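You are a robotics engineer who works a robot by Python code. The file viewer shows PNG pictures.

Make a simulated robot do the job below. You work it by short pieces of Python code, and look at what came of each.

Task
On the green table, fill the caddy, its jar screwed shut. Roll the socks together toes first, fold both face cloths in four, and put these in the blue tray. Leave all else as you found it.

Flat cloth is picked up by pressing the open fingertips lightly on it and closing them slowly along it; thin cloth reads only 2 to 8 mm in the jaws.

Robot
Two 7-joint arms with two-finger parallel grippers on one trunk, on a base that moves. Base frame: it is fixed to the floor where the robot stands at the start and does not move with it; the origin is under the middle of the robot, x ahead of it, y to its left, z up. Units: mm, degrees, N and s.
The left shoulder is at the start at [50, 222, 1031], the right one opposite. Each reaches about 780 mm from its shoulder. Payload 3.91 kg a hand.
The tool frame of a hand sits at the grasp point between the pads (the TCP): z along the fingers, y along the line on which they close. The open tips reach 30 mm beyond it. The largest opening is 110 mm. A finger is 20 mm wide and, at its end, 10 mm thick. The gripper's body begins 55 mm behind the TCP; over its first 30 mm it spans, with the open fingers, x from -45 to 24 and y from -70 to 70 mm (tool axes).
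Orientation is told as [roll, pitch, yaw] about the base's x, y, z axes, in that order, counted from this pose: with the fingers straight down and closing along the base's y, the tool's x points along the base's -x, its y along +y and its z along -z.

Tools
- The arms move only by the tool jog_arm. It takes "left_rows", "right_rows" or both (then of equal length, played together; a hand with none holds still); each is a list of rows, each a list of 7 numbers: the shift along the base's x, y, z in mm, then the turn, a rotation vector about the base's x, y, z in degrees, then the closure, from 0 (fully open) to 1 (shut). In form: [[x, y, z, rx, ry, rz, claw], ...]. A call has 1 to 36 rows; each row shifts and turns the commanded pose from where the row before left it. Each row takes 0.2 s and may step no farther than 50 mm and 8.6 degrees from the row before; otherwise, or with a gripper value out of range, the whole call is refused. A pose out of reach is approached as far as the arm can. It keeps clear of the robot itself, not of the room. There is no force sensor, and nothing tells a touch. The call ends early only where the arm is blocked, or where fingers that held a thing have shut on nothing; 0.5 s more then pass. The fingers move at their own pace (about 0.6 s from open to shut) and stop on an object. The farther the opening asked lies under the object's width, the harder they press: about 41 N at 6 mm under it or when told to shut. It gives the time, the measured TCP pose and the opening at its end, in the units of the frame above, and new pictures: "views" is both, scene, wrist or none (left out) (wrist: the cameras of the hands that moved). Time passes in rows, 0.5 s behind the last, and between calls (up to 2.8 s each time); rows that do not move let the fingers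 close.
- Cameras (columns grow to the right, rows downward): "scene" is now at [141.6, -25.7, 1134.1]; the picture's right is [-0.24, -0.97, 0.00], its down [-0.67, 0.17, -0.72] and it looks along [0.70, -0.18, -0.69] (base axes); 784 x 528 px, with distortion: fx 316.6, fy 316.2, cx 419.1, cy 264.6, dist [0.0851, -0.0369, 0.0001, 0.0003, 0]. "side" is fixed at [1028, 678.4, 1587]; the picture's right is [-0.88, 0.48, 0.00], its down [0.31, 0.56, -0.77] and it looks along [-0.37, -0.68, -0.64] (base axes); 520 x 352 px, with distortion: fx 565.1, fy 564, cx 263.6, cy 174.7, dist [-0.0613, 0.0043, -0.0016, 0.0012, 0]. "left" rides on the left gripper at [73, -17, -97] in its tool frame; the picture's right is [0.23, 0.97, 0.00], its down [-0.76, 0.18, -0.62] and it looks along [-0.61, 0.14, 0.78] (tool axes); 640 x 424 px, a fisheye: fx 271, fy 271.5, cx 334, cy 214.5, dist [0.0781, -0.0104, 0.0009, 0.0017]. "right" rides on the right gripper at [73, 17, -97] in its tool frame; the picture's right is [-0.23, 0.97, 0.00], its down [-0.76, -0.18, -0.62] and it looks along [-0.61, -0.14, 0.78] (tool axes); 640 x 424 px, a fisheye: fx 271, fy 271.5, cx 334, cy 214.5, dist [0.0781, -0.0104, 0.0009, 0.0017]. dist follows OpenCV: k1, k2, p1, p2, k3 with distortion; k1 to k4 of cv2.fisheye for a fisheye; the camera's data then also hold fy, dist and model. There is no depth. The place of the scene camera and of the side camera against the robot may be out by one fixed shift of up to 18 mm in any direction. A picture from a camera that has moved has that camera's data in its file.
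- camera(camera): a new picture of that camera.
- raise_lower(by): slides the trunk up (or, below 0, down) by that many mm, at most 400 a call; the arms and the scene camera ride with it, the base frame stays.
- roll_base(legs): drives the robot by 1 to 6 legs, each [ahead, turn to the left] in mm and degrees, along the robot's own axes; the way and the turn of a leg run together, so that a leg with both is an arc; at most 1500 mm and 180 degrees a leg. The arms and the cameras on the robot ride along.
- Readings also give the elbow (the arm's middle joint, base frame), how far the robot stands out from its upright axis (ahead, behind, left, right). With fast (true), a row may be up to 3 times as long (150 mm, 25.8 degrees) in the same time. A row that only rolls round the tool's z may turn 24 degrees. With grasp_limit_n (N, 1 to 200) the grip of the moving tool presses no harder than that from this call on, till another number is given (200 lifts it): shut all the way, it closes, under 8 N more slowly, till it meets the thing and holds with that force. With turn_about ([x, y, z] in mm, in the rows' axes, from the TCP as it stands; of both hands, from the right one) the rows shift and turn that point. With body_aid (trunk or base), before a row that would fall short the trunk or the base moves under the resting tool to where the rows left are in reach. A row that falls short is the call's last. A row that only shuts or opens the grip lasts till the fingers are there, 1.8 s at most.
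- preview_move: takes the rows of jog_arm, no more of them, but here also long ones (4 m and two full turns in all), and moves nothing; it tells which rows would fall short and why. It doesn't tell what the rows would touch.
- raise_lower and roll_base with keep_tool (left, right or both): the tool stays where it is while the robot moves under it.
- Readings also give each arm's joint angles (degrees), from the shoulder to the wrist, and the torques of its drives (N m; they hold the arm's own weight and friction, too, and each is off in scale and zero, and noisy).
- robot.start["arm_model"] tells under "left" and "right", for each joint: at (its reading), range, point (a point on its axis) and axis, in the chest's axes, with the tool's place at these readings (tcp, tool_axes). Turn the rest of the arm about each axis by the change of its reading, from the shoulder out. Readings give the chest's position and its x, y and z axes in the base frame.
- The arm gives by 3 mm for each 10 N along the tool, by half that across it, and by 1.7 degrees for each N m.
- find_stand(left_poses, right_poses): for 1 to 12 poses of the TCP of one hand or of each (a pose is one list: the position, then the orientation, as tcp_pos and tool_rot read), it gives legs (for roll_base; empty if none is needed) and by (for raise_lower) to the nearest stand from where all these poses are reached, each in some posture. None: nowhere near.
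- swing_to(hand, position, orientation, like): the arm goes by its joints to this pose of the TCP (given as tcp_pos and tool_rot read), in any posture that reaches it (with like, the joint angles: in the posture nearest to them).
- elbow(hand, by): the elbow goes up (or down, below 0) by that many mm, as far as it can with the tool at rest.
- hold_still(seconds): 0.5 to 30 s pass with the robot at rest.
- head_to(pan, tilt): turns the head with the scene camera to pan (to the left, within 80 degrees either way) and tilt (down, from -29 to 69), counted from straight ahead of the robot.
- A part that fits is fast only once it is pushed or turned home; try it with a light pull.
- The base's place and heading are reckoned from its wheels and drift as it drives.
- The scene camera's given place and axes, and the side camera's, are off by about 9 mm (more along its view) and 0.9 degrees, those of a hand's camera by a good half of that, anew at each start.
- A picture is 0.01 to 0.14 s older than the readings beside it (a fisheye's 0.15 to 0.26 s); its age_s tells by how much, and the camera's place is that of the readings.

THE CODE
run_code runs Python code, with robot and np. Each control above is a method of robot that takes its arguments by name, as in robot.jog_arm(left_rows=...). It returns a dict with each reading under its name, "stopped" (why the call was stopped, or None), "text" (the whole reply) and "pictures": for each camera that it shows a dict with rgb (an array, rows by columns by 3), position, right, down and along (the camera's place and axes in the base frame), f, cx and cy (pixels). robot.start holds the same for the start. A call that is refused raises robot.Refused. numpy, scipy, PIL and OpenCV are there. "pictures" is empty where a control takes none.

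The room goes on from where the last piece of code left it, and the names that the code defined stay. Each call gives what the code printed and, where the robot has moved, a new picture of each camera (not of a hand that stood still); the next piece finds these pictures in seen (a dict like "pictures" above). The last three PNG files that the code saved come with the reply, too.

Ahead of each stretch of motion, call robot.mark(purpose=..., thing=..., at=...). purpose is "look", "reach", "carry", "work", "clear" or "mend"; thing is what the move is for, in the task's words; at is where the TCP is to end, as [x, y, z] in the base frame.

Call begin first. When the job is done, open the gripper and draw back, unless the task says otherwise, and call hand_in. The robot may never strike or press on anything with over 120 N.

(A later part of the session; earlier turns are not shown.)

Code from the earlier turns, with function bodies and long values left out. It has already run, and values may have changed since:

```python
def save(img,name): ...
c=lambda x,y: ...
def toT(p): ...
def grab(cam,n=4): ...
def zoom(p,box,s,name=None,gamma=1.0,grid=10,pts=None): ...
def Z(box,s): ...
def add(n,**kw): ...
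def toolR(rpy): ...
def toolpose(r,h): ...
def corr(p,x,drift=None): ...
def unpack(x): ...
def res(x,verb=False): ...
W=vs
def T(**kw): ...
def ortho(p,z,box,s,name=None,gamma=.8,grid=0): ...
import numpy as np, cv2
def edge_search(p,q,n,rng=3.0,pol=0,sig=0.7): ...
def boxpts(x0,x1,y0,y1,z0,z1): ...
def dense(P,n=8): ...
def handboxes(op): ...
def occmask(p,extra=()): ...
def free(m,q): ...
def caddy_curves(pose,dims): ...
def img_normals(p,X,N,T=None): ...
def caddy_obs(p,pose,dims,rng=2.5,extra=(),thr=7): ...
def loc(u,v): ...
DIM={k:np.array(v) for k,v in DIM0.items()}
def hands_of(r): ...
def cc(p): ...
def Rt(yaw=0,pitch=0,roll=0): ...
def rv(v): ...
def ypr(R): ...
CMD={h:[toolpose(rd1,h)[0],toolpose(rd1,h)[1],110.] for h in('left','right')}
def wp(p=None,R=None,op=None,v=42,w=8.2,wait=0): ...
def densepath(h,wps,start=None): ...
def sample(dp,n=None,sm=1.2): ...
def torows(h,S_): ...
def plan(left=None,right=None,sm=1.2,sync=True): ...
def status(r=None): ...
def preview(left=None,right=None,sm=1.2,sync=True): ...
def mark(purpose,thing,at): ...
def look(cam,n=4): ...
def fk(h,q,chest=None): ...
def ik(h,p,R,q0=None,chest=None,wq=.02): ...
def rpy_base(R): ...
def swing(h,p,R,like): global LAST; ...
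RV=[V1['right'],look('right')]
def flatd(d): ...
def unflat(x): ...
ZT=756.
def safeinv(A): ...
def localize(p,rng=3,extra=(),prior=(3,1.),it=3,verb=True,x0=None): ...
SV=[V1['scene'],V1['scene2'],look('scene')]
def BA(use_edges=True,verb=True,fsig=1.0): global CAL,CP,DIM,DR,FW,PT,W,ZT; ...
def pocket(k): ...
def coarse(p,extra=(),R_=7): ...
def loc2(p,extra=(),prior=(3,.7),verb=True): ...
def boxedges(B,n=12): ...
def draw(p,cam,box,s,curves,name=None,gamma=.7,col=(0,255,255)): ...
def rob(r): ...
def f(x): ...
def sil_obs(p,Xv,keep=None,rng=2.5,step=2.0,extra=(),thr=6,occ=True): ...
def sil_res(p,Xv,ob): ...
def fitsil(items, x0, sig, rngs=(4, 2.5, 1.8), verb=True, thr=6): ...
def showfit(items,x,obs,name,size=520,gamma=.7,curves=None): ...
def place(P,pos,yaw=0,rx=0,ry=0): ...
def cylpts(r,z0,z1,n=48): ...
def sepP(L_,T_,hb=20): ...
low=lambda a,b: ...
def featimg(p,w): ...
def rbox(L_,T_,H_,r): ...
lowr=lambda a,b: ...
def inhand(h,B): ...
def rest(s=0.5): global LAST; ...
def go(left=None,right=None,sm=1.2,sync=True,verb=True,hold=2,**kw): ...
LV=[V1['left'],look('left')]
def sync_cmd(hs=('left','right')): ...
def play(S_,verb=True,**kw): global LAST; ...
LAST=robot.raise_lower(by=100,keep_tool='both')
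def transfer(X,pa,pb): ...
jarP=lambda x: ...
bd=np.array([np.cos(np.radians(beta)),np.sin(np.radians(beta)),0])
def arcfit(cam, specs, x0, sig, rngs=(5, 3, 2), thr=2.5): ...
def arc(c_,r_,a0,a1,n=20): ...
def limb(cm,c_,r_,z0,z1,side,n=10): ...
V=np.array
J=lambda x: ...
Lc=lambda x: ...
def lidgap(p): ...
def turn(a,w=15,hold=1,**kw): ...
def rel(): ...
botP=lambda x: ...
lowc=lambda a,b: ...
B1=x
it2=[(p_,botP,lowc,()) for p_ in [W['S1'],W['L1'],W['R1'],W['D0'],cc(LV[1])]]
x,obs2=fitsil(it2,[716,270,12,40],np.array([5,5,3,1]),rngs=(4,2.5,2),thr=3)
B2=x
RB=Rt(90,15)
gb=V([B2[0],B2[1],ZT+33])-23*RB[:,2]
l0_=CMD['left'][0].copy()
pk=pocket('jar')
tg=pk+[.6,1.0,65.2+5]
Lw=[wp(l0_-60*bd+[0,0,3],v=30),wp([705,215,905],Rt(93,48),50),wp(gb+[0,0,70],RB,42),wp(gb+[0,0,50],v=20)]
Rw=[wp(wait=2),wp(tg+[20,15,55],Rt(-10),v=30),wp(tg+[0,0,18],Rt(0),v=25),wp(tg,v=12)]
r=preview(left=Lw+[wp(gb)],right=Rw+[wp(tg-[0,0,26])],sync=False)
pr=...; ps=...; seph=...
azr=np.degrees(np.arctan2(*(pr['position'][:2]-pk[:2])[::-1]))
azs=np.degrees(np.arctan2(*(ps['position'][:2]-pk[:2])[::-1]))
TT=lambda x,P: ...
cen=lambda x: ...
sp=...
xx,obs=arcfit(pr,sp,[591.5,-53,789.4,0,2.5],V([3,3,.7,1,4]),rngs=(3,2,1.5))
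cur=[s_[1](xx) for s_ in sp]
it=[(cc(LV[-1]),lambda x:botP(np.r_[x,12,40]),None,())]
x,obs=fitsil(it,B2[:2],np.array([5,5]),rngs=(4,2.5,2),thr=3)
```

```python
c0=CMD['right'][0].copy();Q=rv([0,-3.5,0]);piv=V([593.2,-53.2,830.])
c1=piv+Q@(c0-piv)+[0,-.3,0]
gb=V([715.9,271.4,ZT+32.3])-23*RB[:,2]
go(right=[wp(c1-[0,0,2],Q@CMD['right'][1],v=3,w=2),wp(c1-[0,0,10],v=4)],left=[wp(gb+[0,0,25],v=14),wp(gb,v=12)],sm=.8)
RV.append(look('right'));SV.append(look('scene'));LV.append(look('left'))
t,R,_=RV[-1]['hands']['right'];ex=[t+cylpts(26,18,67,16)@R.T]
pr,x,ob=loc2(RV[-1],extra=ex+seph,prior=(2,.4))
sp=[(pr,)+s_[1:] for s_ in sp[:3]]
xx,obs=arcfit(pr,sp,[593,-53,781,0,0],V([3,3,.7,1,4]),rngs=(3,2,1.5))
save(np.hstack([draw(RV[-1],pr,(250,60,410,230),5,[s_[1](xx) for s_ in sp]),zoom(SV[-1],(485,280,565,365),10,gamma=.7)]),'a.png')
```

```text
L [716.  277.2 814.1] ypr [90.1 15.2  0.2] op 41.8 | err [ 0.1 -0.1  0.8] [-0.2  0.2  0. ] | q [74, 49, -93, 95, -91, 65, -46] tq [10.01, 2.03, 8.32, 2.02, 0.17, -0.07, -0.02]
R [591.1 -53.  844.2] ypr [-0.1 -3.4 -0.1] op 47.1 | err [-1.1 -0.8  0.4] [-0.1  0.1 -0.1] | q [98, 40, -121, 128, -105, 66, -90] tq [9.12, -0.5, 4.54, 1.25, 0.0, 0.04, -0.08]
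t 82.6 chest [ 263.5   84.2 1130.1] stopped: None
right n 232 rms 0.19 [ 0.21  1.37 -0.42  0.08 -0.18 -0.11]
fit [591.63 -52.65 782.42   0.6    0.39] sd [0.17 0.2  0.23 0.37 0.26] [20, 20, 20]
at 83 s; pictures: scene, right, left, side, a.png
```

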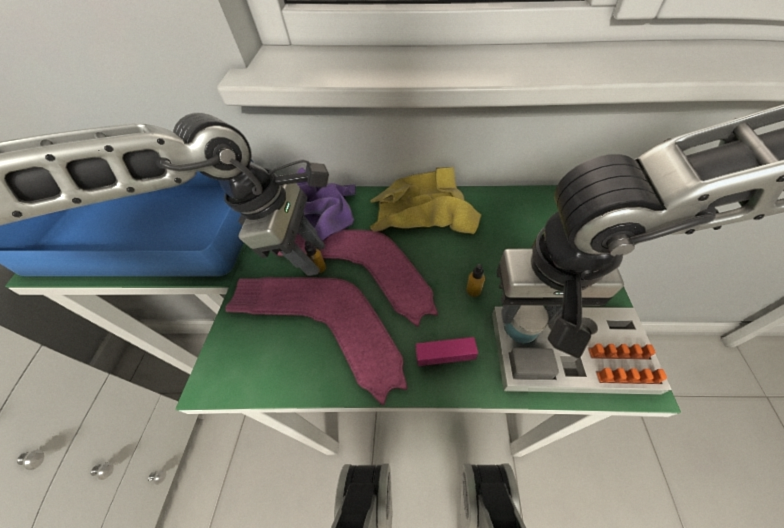

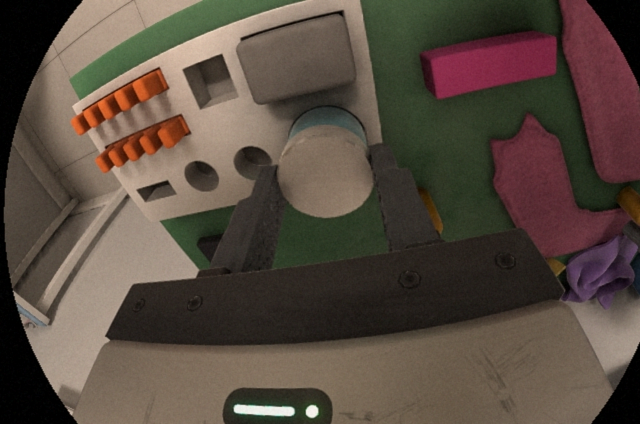

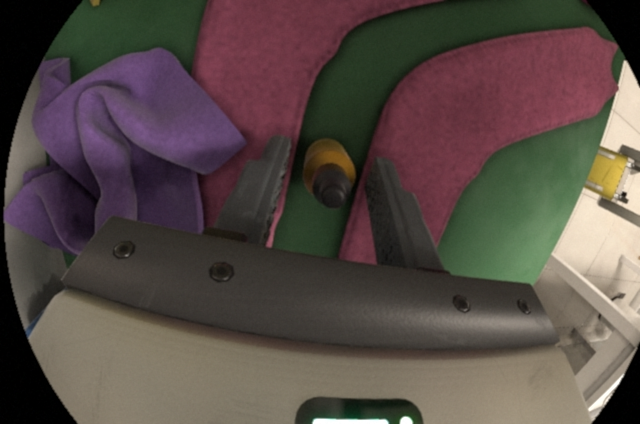

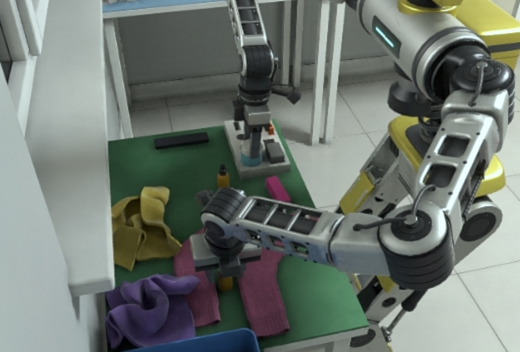

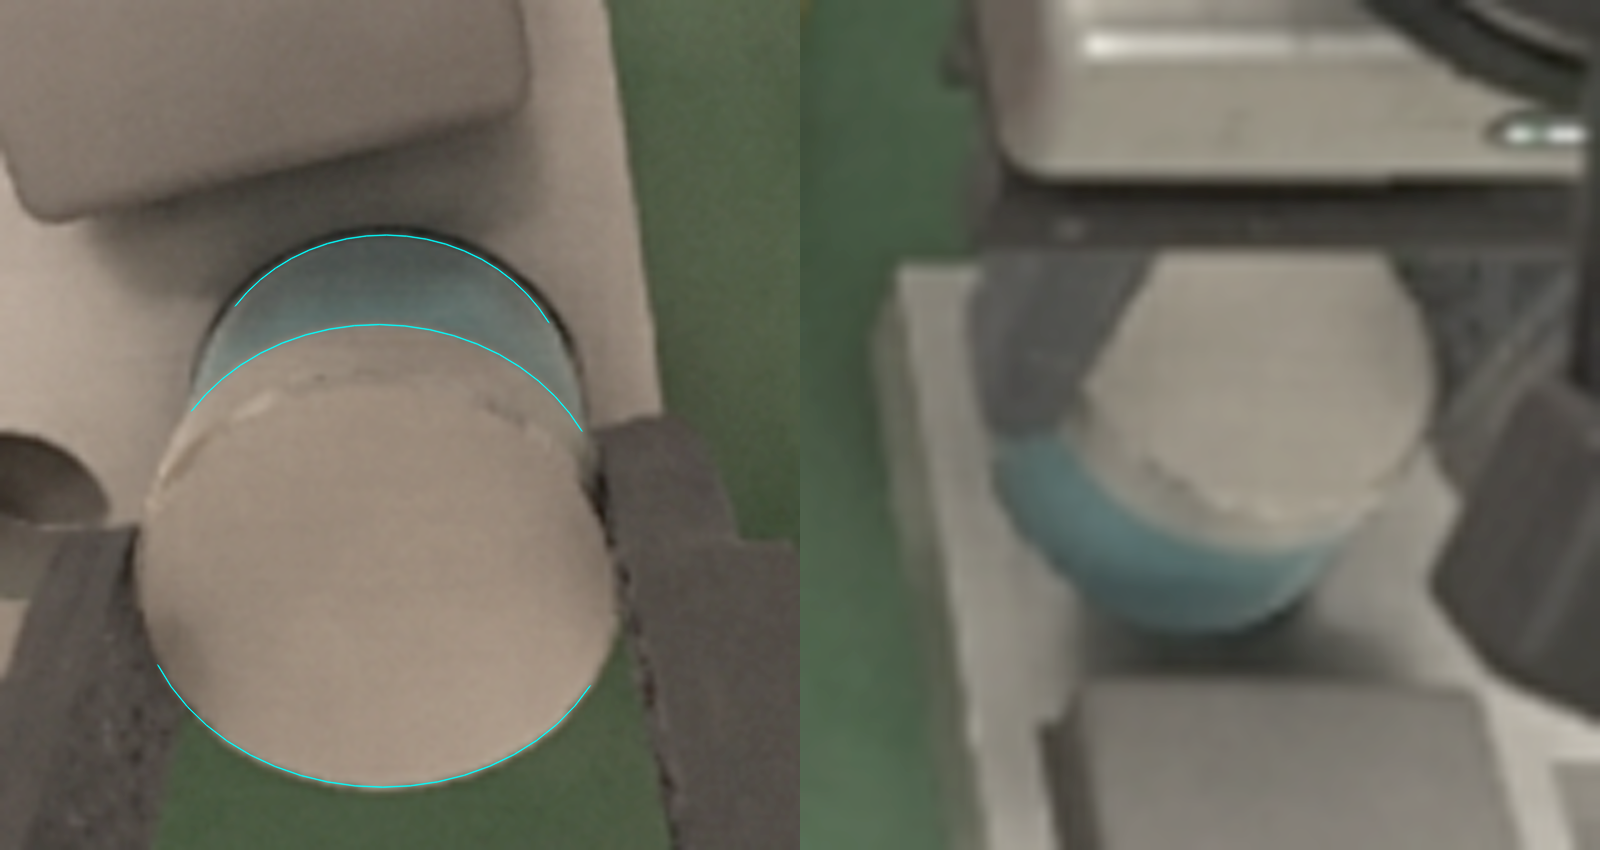

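```python
c0=CMD['right'][0].copy()
go(right=[wp(c0+[.4,0,-16],v=6)],sm=.8,hold=0)
go(right=[wp(op=60)],left=[wp(op=0)],sm=.01,hold=1,grasp_limit_n=25)
LV.append(look('left'));p1=look('right')
FEAT=(1,-.3,-.7);pg=cc(LV[-1])
it=[(pg,lambda x:place(np.vstack([cylpts(10.5,0,42,32),cylpts(12.1,1.5,40,32)]),x[:3],0,x[3],x[4]),lowc,())]
x,obs=fitsil(it,[716.1,271.9,ZT,0,0],np.array([3,3,.3,.5,.5]),rngs=(4,2.5,2),thr=3);showfit(it,x,obs,'b.png');XB=x
```

```text
L [716.  277.4 814.4] ypr [90.1 15.2  0.2] op 41.8 | err [0.1 0.1 1.1] [-0.2  0.2  0. ] | q [74, 49, -93, 95, -91, 65, -46] tq [10.23, 1.46, 8.25, 1.51, 0.2, -0.09, -0.07]
R [591.5 -52.9 829. ] ypr [-0.1 -3.4 -0.1] op 47.1 | err [-1.1 -0.7  1.2] [-0.1  0.1 -0.1] | q [96, 39, -122, 126, -107, 65, -89] tq [9.62, -0.42, 4.43, 1.4, 0.01, 0.1, -0.09]
t 83.7 chest [ 263.5   84.2 1130.1] stopped: None
L [716.  277.4 814.3] ypr [90.1 15.2  0.2] op 23.6 | err [0.1 0.1 1. ] [-0.2  0.2  0. ] | q [74, 49, -93, 95, -91, 65, -46] tq [10.01, 1.56, 8.24, 1.42, 0.21, -0.07, -0.07]
R [591.5 -52.9 828.9] ypr [-0.1 -3.4 -0.1] op 60.0 | err [-1.1 -0.7  1.1] [-0.1  0.1 -0.1] | q [96, 39, -122, 126, -107, 65, -89] tq [9.07, 0.2, 4.29, 1.43, 0.0, 0.03, -0.06]
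t 84.9 chest [ 263.5   84.2 1130.1] stopped: None
fit [715.53 272.   758.82   0.04  -0.05] 
 sd [0.2  0.14 0.3  0.45 0.45] [(15, 0.13)]
at 85 s; pictures: scene, right, left, side, b.png
```

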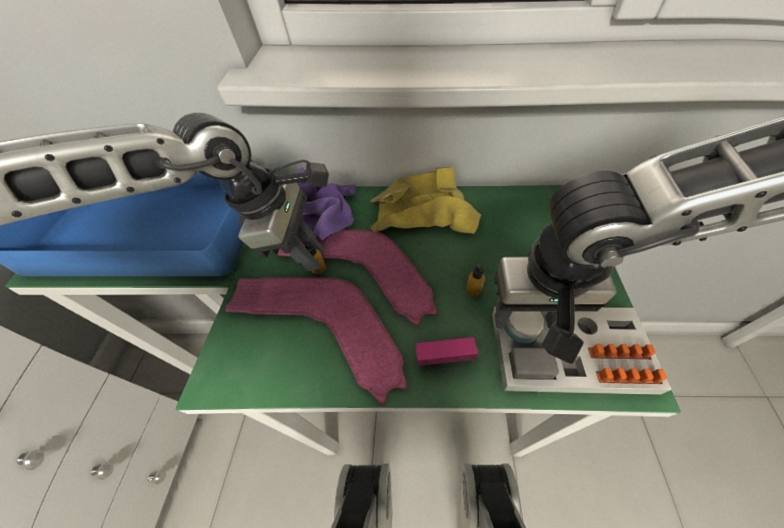

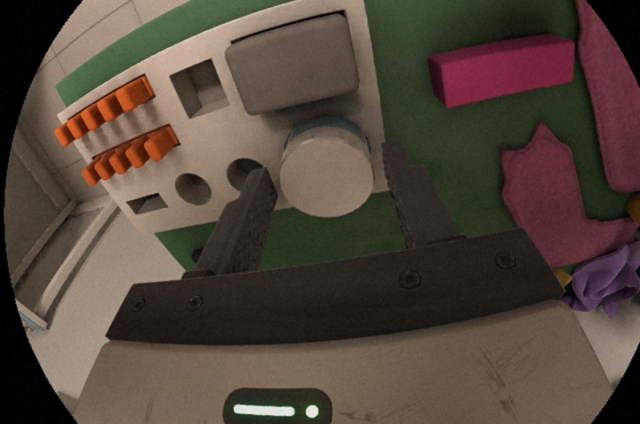

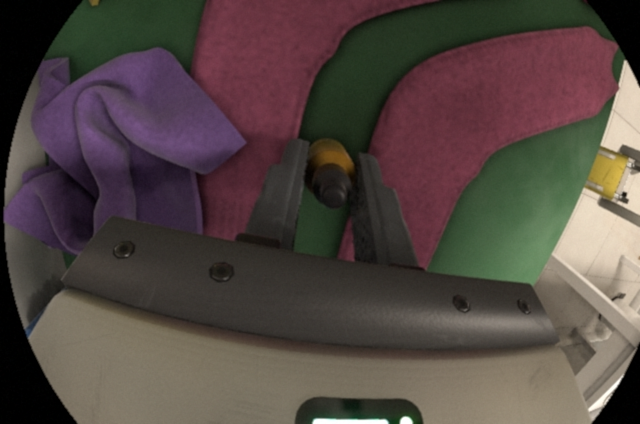

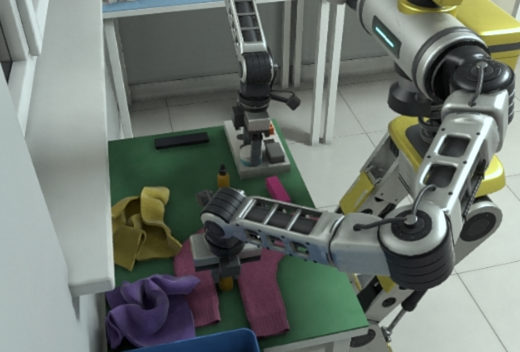

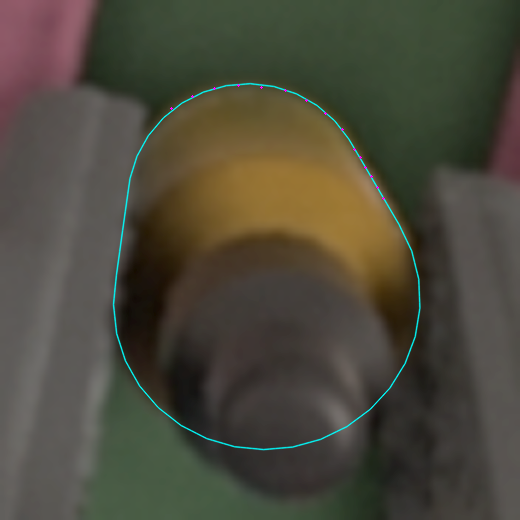

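```python
c0=CMD['right'][0].copy();l0_=CMD['left'][0].copy();pk=pocket('h1')
tl,Rl=toolpose(LAST,'left');off=tl-XB[:3];tg=pk+off+[0,0,5]-[.1,.3,.9]
Rw=[wp(c0+[0,0,40],v=22),wp([690,-150,900],Rt(-30),50),wp([765,-215,900],Rt(-60),42)]
Lw=[wp(l0_+[-4,-4,60],v=25),wp([640,100,900]),wp(tg+[0,15,40]),wp(tg+[0,0,20],v=25),wp(tg,v=12)]
r=preview(left=Lw+[wp(tg-[0,0,25])],right=Rw,sync=False)
if 'every row' in r['text']:
    mark('carry','bottle',tg-[0,0,25])
    go(left=Lw,right=Rw,sync=False)
    RV.append(look('right'));SV.append(look('scene'));LV.append(look('left'))
    seph+=[cylpts(25,783,810,16)+[593,-53,0]]
    ex=[transfer(place(cylpts(13,0,70,16),XB[:3]),pg,cc(LV[-1]))]
    pl,x,ob=loc2(LV[-1],extra=ex+seph,prior=(2,.5))
    cb=transfer(XB[:3],pg,pl);print(cb,pk)
    cur=[arc(cb+[0,0,1],11.5,0,360,60),arc(pk,13.28,0,360,60)]
    save(np.hstack([draw(LV[-1],pl,(270,90,390,220),6,cur),zoom(LV[-1],(130,0,530,260),3,pts=ob[1],gamma=.7)]),'a.png')
```

```text
16 rows: every row is in reach
L [ 596.2 -100.   844. ] ypr [90.1 15.2  0.2] op 23.6 | err [ 0.  -0.4  0.8] [-0.2  0.2  0. ] | q [76, -10, -96, 82, -104, 69, 4] tq [10.29, -1.8, 8.68, 2.17, 0.03, -0.14, -0.02]
R [ 764.4 -215.6  900.7] ypr [-59.9   0.   -0.2] op 43.3 | err [-0.6 -0.6  0.7] [-0.1  0.2  0.1] | q [103, 49, -117, 85, -80, 74, -87] tq [11.63, -0.87, 5.24, -0.51, 0.06, 0.04, -0.07]
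t 88.6 chest [ 263.5   84.2 1130.2] stopped: None
left n 122 rms 0.16 [-1.45  0.28 -1.52 -0.08  0.14 -0.16]
[ 596.78 -105.23  789.92] [ 595.75 -104.77  783.65]
at 89 s; pictures: scene, right, left, side, a.png
```

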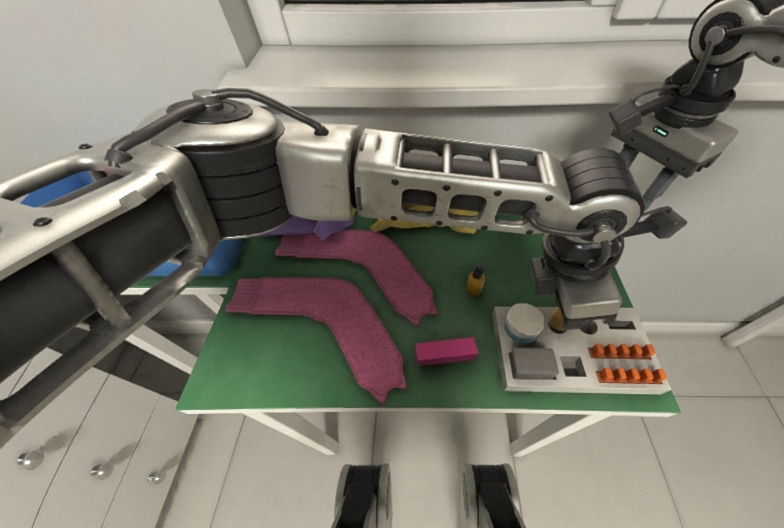

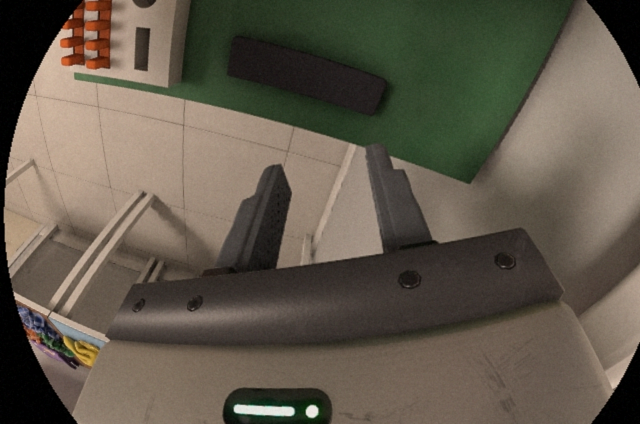

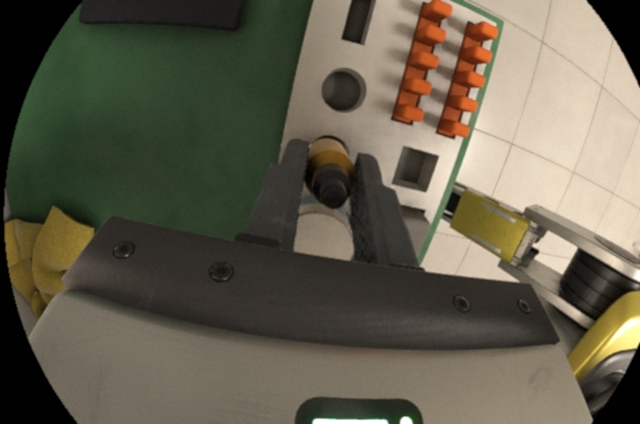

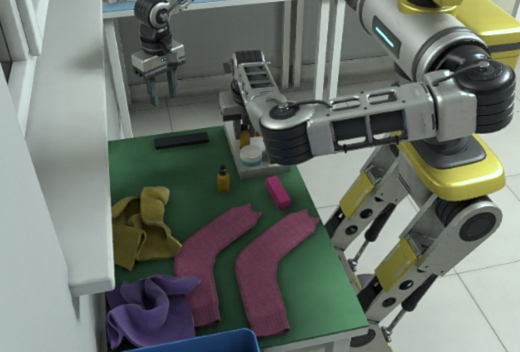

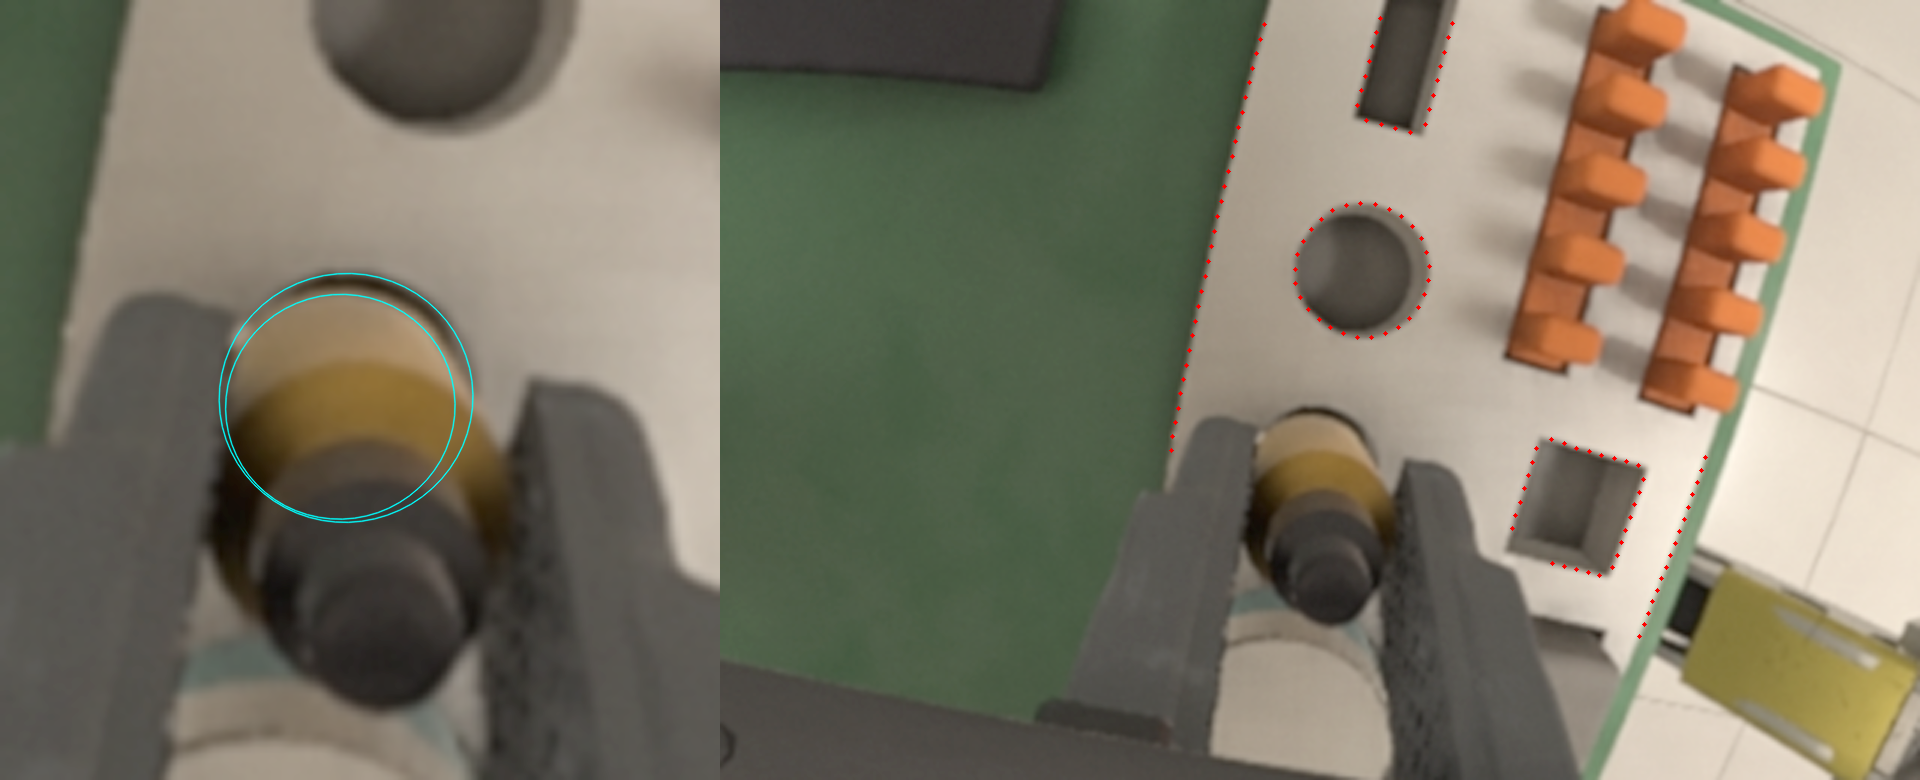

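```python
c0=CMD['left'][0].copy()
go(left=[wp(c0+[-.85,.3,-3.5],v=4),wp(c0+[-.85,.3,-25.3],v=6)],sm=.8,hold=1)
p1=look('left');zoom(p1,(260,70,410,220),5,'a.png',gamma=.7)
FEAT=(1,-1.3,.3)
it=[(p_,lambda x:place(rbox(x[3],x[4],x[5],x[6]),[x[0],x[1],ZT],x[2]),None,()) for p_ in [W['S1'],W['R1'],pr,cc(SV[-1])]]
x,obs=fitsil(it,[560,56,96.5,85,24,24,1],np.array([5,5,5,3,3,3,1]),rngs=(4,2.5,2),thr=4);showfit(it,x,obs,'b.png');BUF=x
FEAT=(.5,-1,.3)
it=[(p_,lambda x:place(rbox(x[3],x[4],x[5],x[6]),[x[0],x[1],ZT],x[2]),None,()) for p_ in [W['S1'],W['R1'],W['R2'],cc(RV[-1]),W['R5'],W['L1']]]
x,obs=fitsil(it,[735,-190,-1,129,32,11,2],np.array([5,5,5,3,3,3,1]),rngs=(4,2.5,2),thr=3);showfit(it,x,obs,'c.png');FIL=x
print(DIM['sq'],DIM['file'])
```

```text
L [595.7 -99.3 819.2] ypr [90.1 15.2  0.1] op 23.6 | err [0.4 0.  1.3] [-0.2  0.1  0.1] | q [74, -10, -99, 81, -105, 67, 3] tq [9.3, -2.86, 8.39, 1.57, -0.03, -0.21, -0.08]
R [ 764.4 -215.6  900.6] ypr [-59.9   0.   -0.2] op 43.3 | err [-0.6 -0.6  0.6] [-0.1  0.2  0.1] | q [103, 49, -117, 85, -80, 74, -87] tq [11.68, -1.3, 5.32, -0.44, 0.06, 0.05, -0.07]
t 90.3 chest [ 263.5   84.2 1130.2] stopped: None
fit [560.48  57.15  96.63  84.25  24.73  26.83   2.42] 
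 sd [0.05 0.09 0.07 0.23 0.16 0.25 0.31] [(95, 0.28), (85, 0.16), (168, 0.16), (80, 0.3)]
fit [ 736.31 -190.23   -0.42  130.87   34.22   14.01    4.81] 
 sd [0.08 0.04 0.05 0.22 0.13 0.17 0.21] [(96, 0.38), (95, 0.15), (133, 0.17), (183, 0.2), (139, 0.26), (101, 0.29)]
[-31.1   10.59  13.32  13.21] [ 29.73 -72.85   6.91  17.8 ]
at 90 s; pictures: scene, left, side, a.png, b.png, c.png
```

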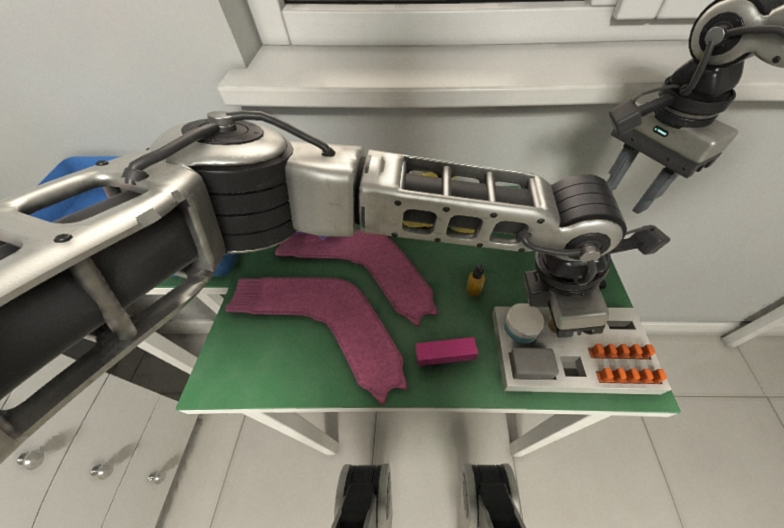

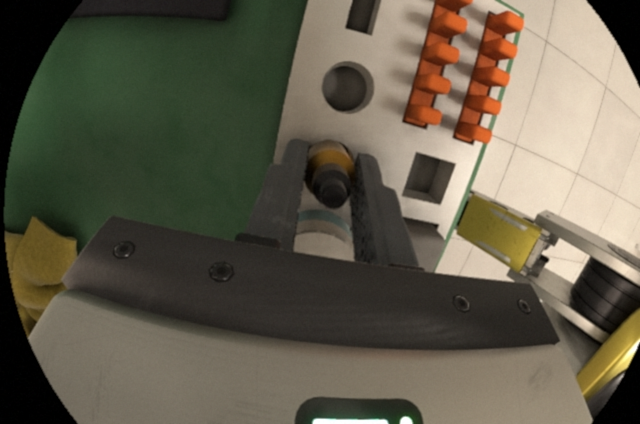

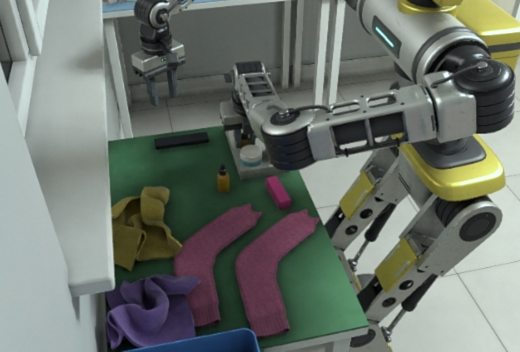

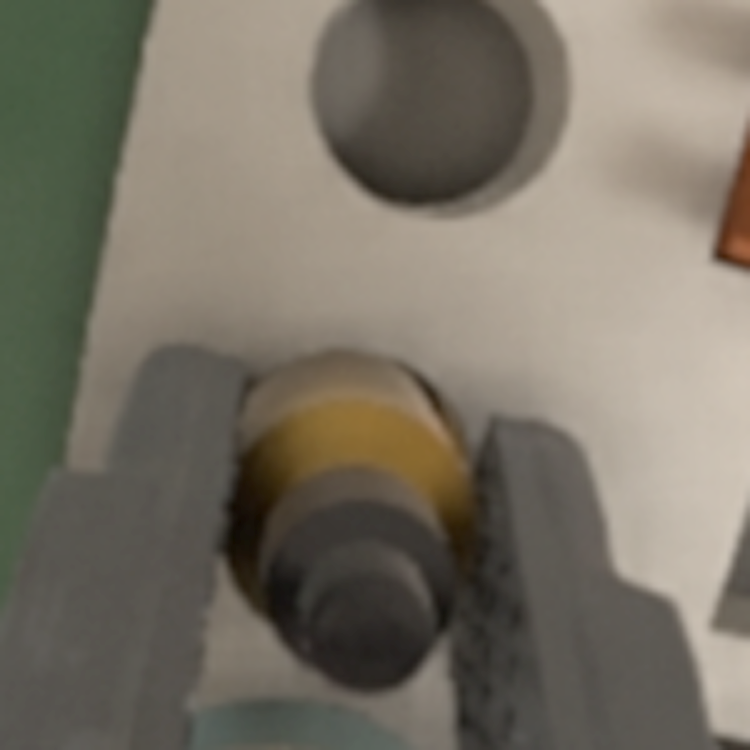

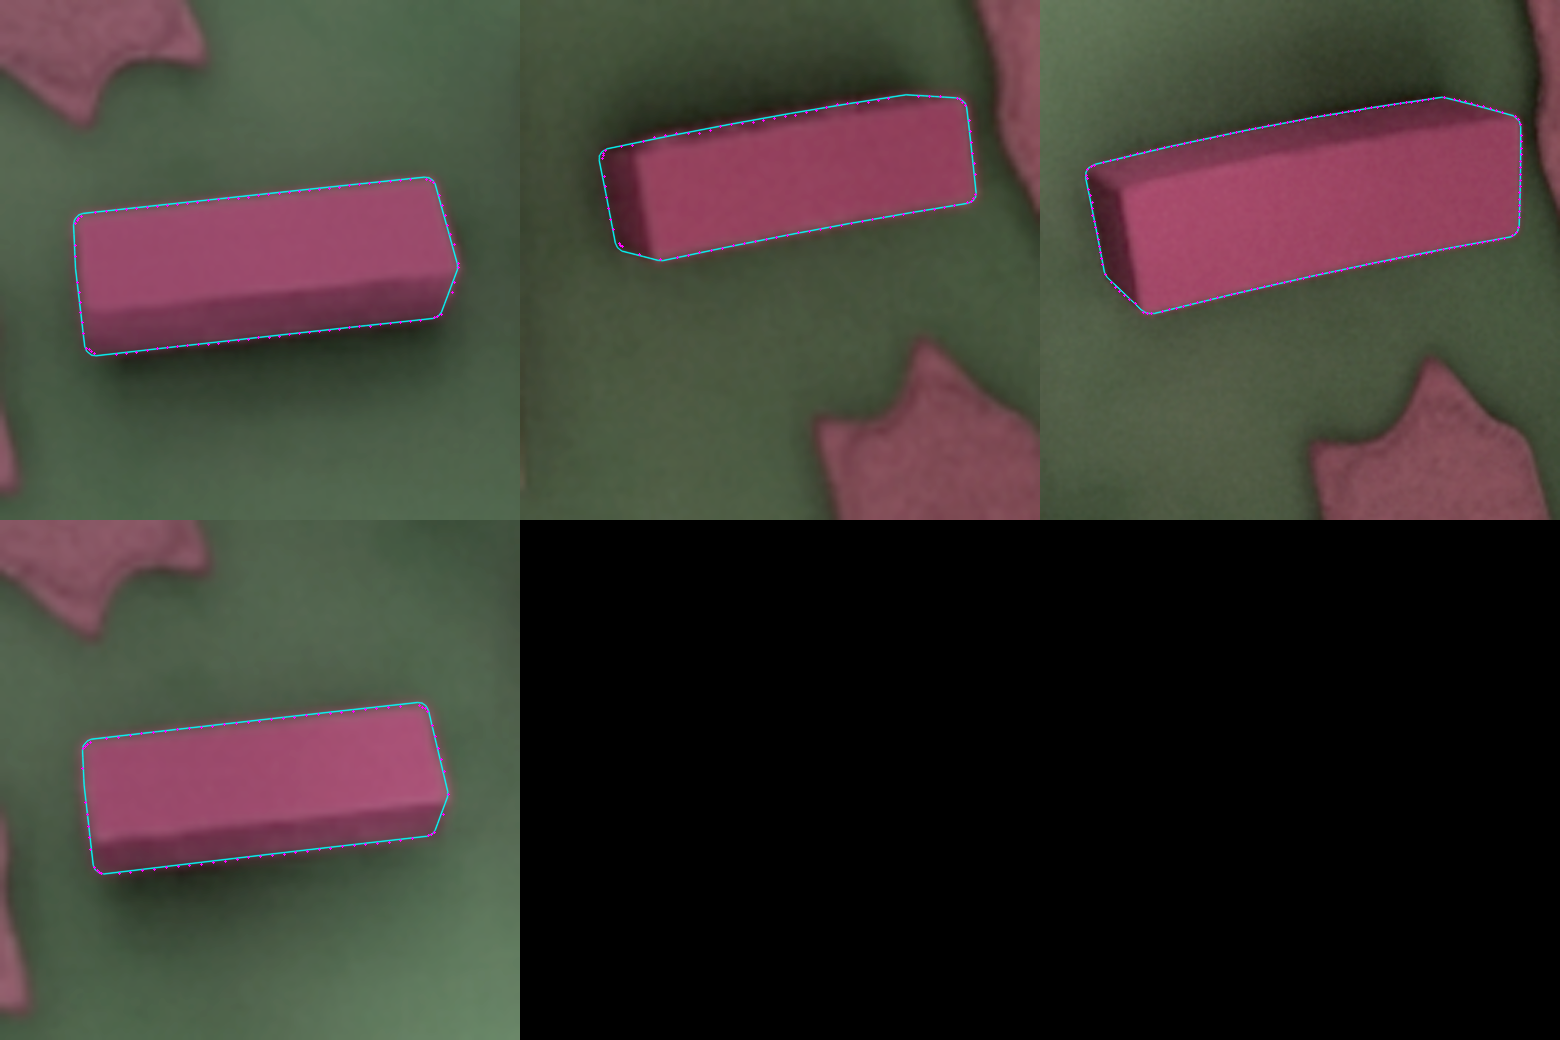

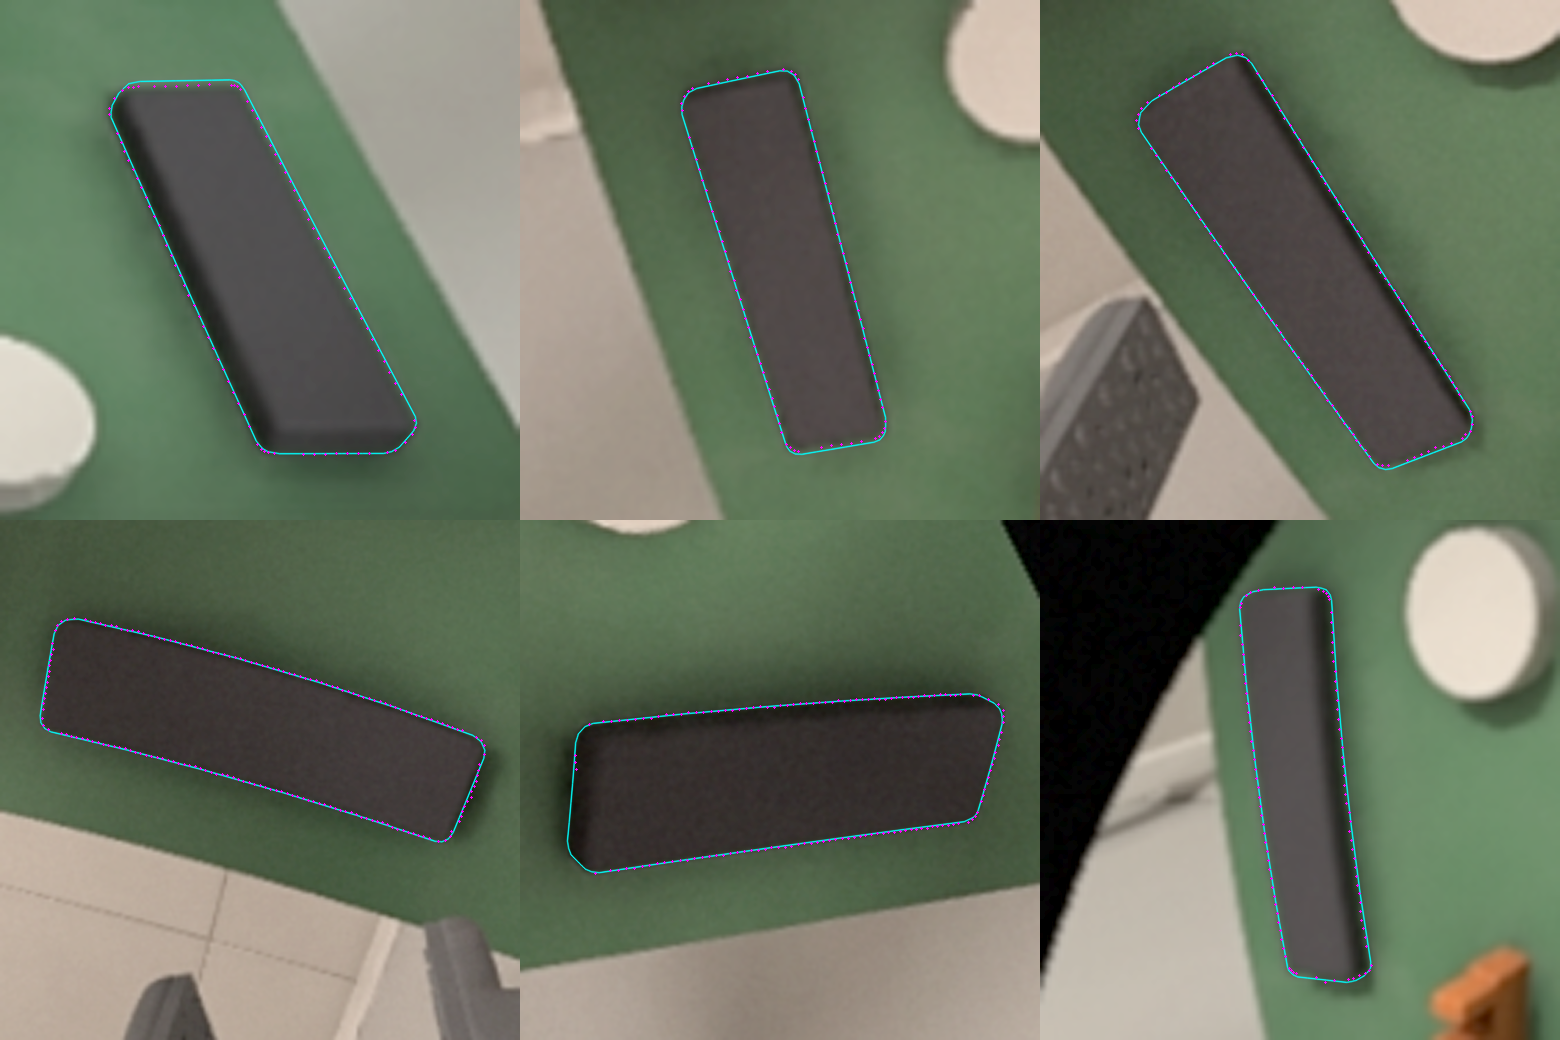

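```python
ZT=759.8
mark('clear','bottle',[640,380,930])
go(left=[wp(op=34)],sm=.01,hold=0,verb=False)
l0_=CMD['left'][0].copy();g1=V([B1[0]+.6,B1[1]+1.0,ZT+22.5+30-.6])
Lw=[wp(l0_+[0,8,60],v=25),wp([610,120,915]),wp([640,380,925],Rt(90),50)]
Rw=[wp(wait=5),wp(g1+[10,-30,85],Rt(-90),42),wp(g1+[0,0,58],v=20)]
r=preview(left=Lw,right=Rw+[wp(g1)],sync=False)
if 'every row' in r['text']:
    mark('reach','second bottle',g1)
    go(left=Lw,right=Rw,sync=False)
    RV.append(look('right'));SV.append(look('scene'));LV.append(look('left'))
    FEAT=(1,-.3,-.7)
    it=[(cc(RV[-1]),lambda x:botP(np.r_[x,12.1,39]),lowc,())]
    x,obs=fitsil(it,B1[:2],np.array([5,5]),rngs=(4,2.5,2),thr=3);showfit(it,x,obs,'b.png');XB=x
```

```text
15 rows: every row is in reach
L [640.5 380.3 925.7] ypr [90.1 -0.1  0.1] op 50.5 | err [0.5 0.3 0.7] [0.1 0.1 0.1] | q [88, 70, -91, 118, -92, 88, -42] tq [7.92, -0.11, 8.13, -0.23, 0.1, 0.17, 0.0]
R [668.8   5.6 870.8] ypr [-90.    0.    0.2] op 43.3 | err [-0.8 -0.3  1.1] [ 0.  -0.2 -0. ] | q [100, 25, -116, 105, -86, 67, -13] tq [11.93, 0.71, 5.16, 0.25, 0.06, 0.02, -0.09]
t 94.4 chest [ 263.5   84.2 1131. ] stopped: None
fit [668.99   6.1 ] 
 sd [0.13 0.18] [(29, 0.53)]
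at 94 s; pictures: scene, right, left, side, b.png
```

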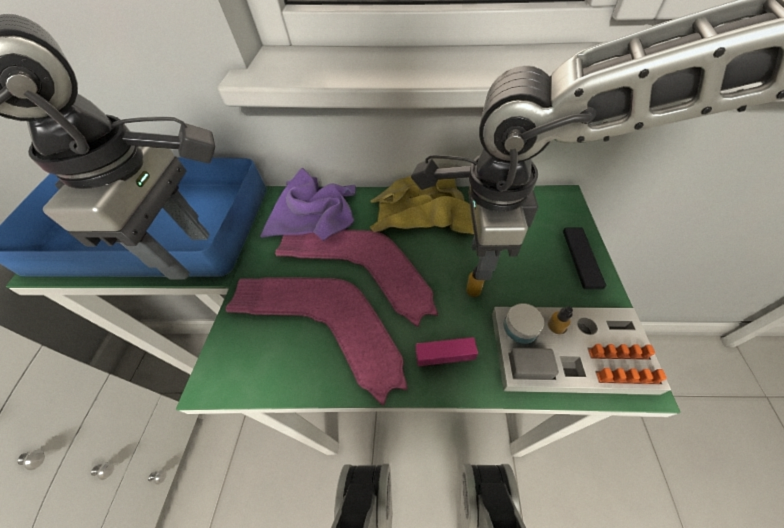

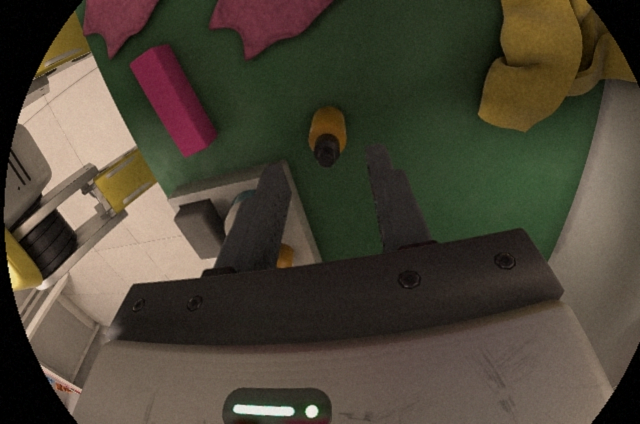

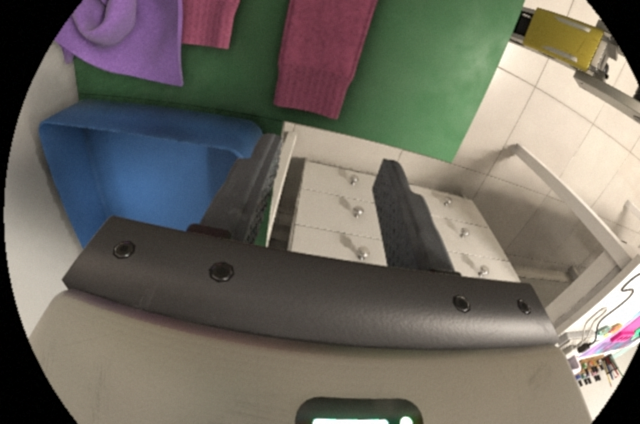

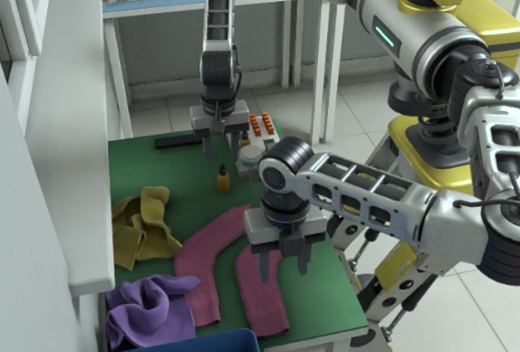

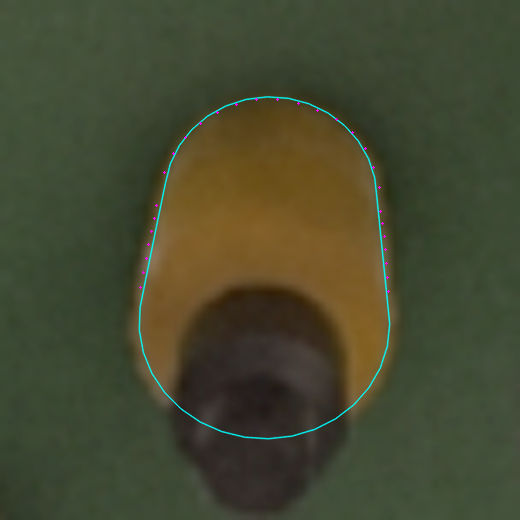

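```python
g1=V([669.7,6.0,ZT+22.5+30-.8])
go(right=[wp(g1+[0,0,25],op=38,v=20),wp(g1,v=14)],hold=0,verb=False,grasp_limit_n=25)
go(right=[wp(op=0)],sm=.01,hold=1)
pg=cc(look('right'))
it=[(pg,lambda x:place(np.vstack([cylpts(10.5,0,42,32),cylpts(12.1,1.5,40,32)]),x[:3],0,x[3],x[4]),lowc,())]
XB,obs=fitsil(it,[669,6,ZT,0,0],np.array([3,3,.3,.5,.5]),rngs=(4,2.5,2),thr=3)
pk=pocket('h2');tg=pk+(g1-XB[:3])+[0,0,5]
Rw=[wp(g1+[0,-5,45],v=25),wp([660,-135,868]),wp(tg+[0,0,20],v=30),wp(tg,v=12)]
r=preview(right=Rw+[wp(tg-[0,0,25])])
if 'every row' in r['text']:
    mark('carry','second bottle',tg-[0,0,25])
    go(right=Rw)
    RV.append(look('right'));SV.append(look('scene'))
    seph+=[cylpts(13,783,835,16)+[596,-105,0]]
    ex=[transfer(place(cylpts(13,0,70,16),XB[:3]),pg,cc(RV[-1]))]
    pr,x,ob=loc2(RV[-1],extra=ex+seph,prior=(2,.4))
    cb=transfer(XB[:3],pg,pr);print(cb,pk)
    cur=[arc(cb+[0,0,1],11.5,0,360,60),arc(pk,13.28,0,360,60)]
    save(np.hstack([draw(RV[-1],pr,(270,90,390,220),6,cur),zoom(RV[-1],(130,0,530,260),3,pts=ob[1],gamma=.7)]),'a.png')
```

```text
L [640.7 380.  926. ] ypr [90.1 -0.1  0.1] op 50.5 | err [ 0.7 -0.   1. ] [0.1 0.1 0.1] | q [88, 70, -91, 118, -92, 88, -42] tq [7.53, 0.31, 8.05, 0.2, -0.01, 0.09, -0.05]
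R [668.8   5.6 812.3] ypr [-90.    0.    0.2] op 23.6 | err [-0.9 -0.4  0.8] [ 0.  -0.2 -0. ] | q [95, 23, -121, 101, -92, 61, -12] tq [11.49, 0.09, 4.98, 0.45, 0.05, 0.01, -0.07]
t 96.8 chest [ 263.5   84.2 1129.9] stopped: None
fit [669.16   6.38 759.83  -0.05  -0.14] 
 sd [0.15 0.18 0.3  0.49 0.48] [(19, 0.33)]
11 rows: every row is in reach
L [640.7 379.9 926. ] ypr [90.1 -0.1  0.1] op 50.5 | err [ 0.7 -0.1  1. ] [0.1 0.1 0.1] | q [88, 70, -91, 118, -92, 88, -42] tq [7.56, 0.17, 8.01, 0.38, 0.02, 0.08, -0.05]
R [ 594.2 -148.   841.5] ypr [-90.    0.1   0.1] op 23.6 | err [-1.7 -1.   1.2] [ 0.1 -0.1 -0. ] | q [101, 59, -125, 127, -102, 66, -21] tq [8.06, -0.86, 4.54, 1.36, 0.07, 0.05, -0.08]
t 99.5 chest [ 263.6   84.1 1130.9] stopped: None
right n 81 rms 0.15 [ 0.33  0.68  0.09  0.09 -0.01 -0.06]
[ 594.42 -147.32  789.11] [ 595.35 -146.59  783.65]
at 100 s; pictures: scene, right, side, a.png
```

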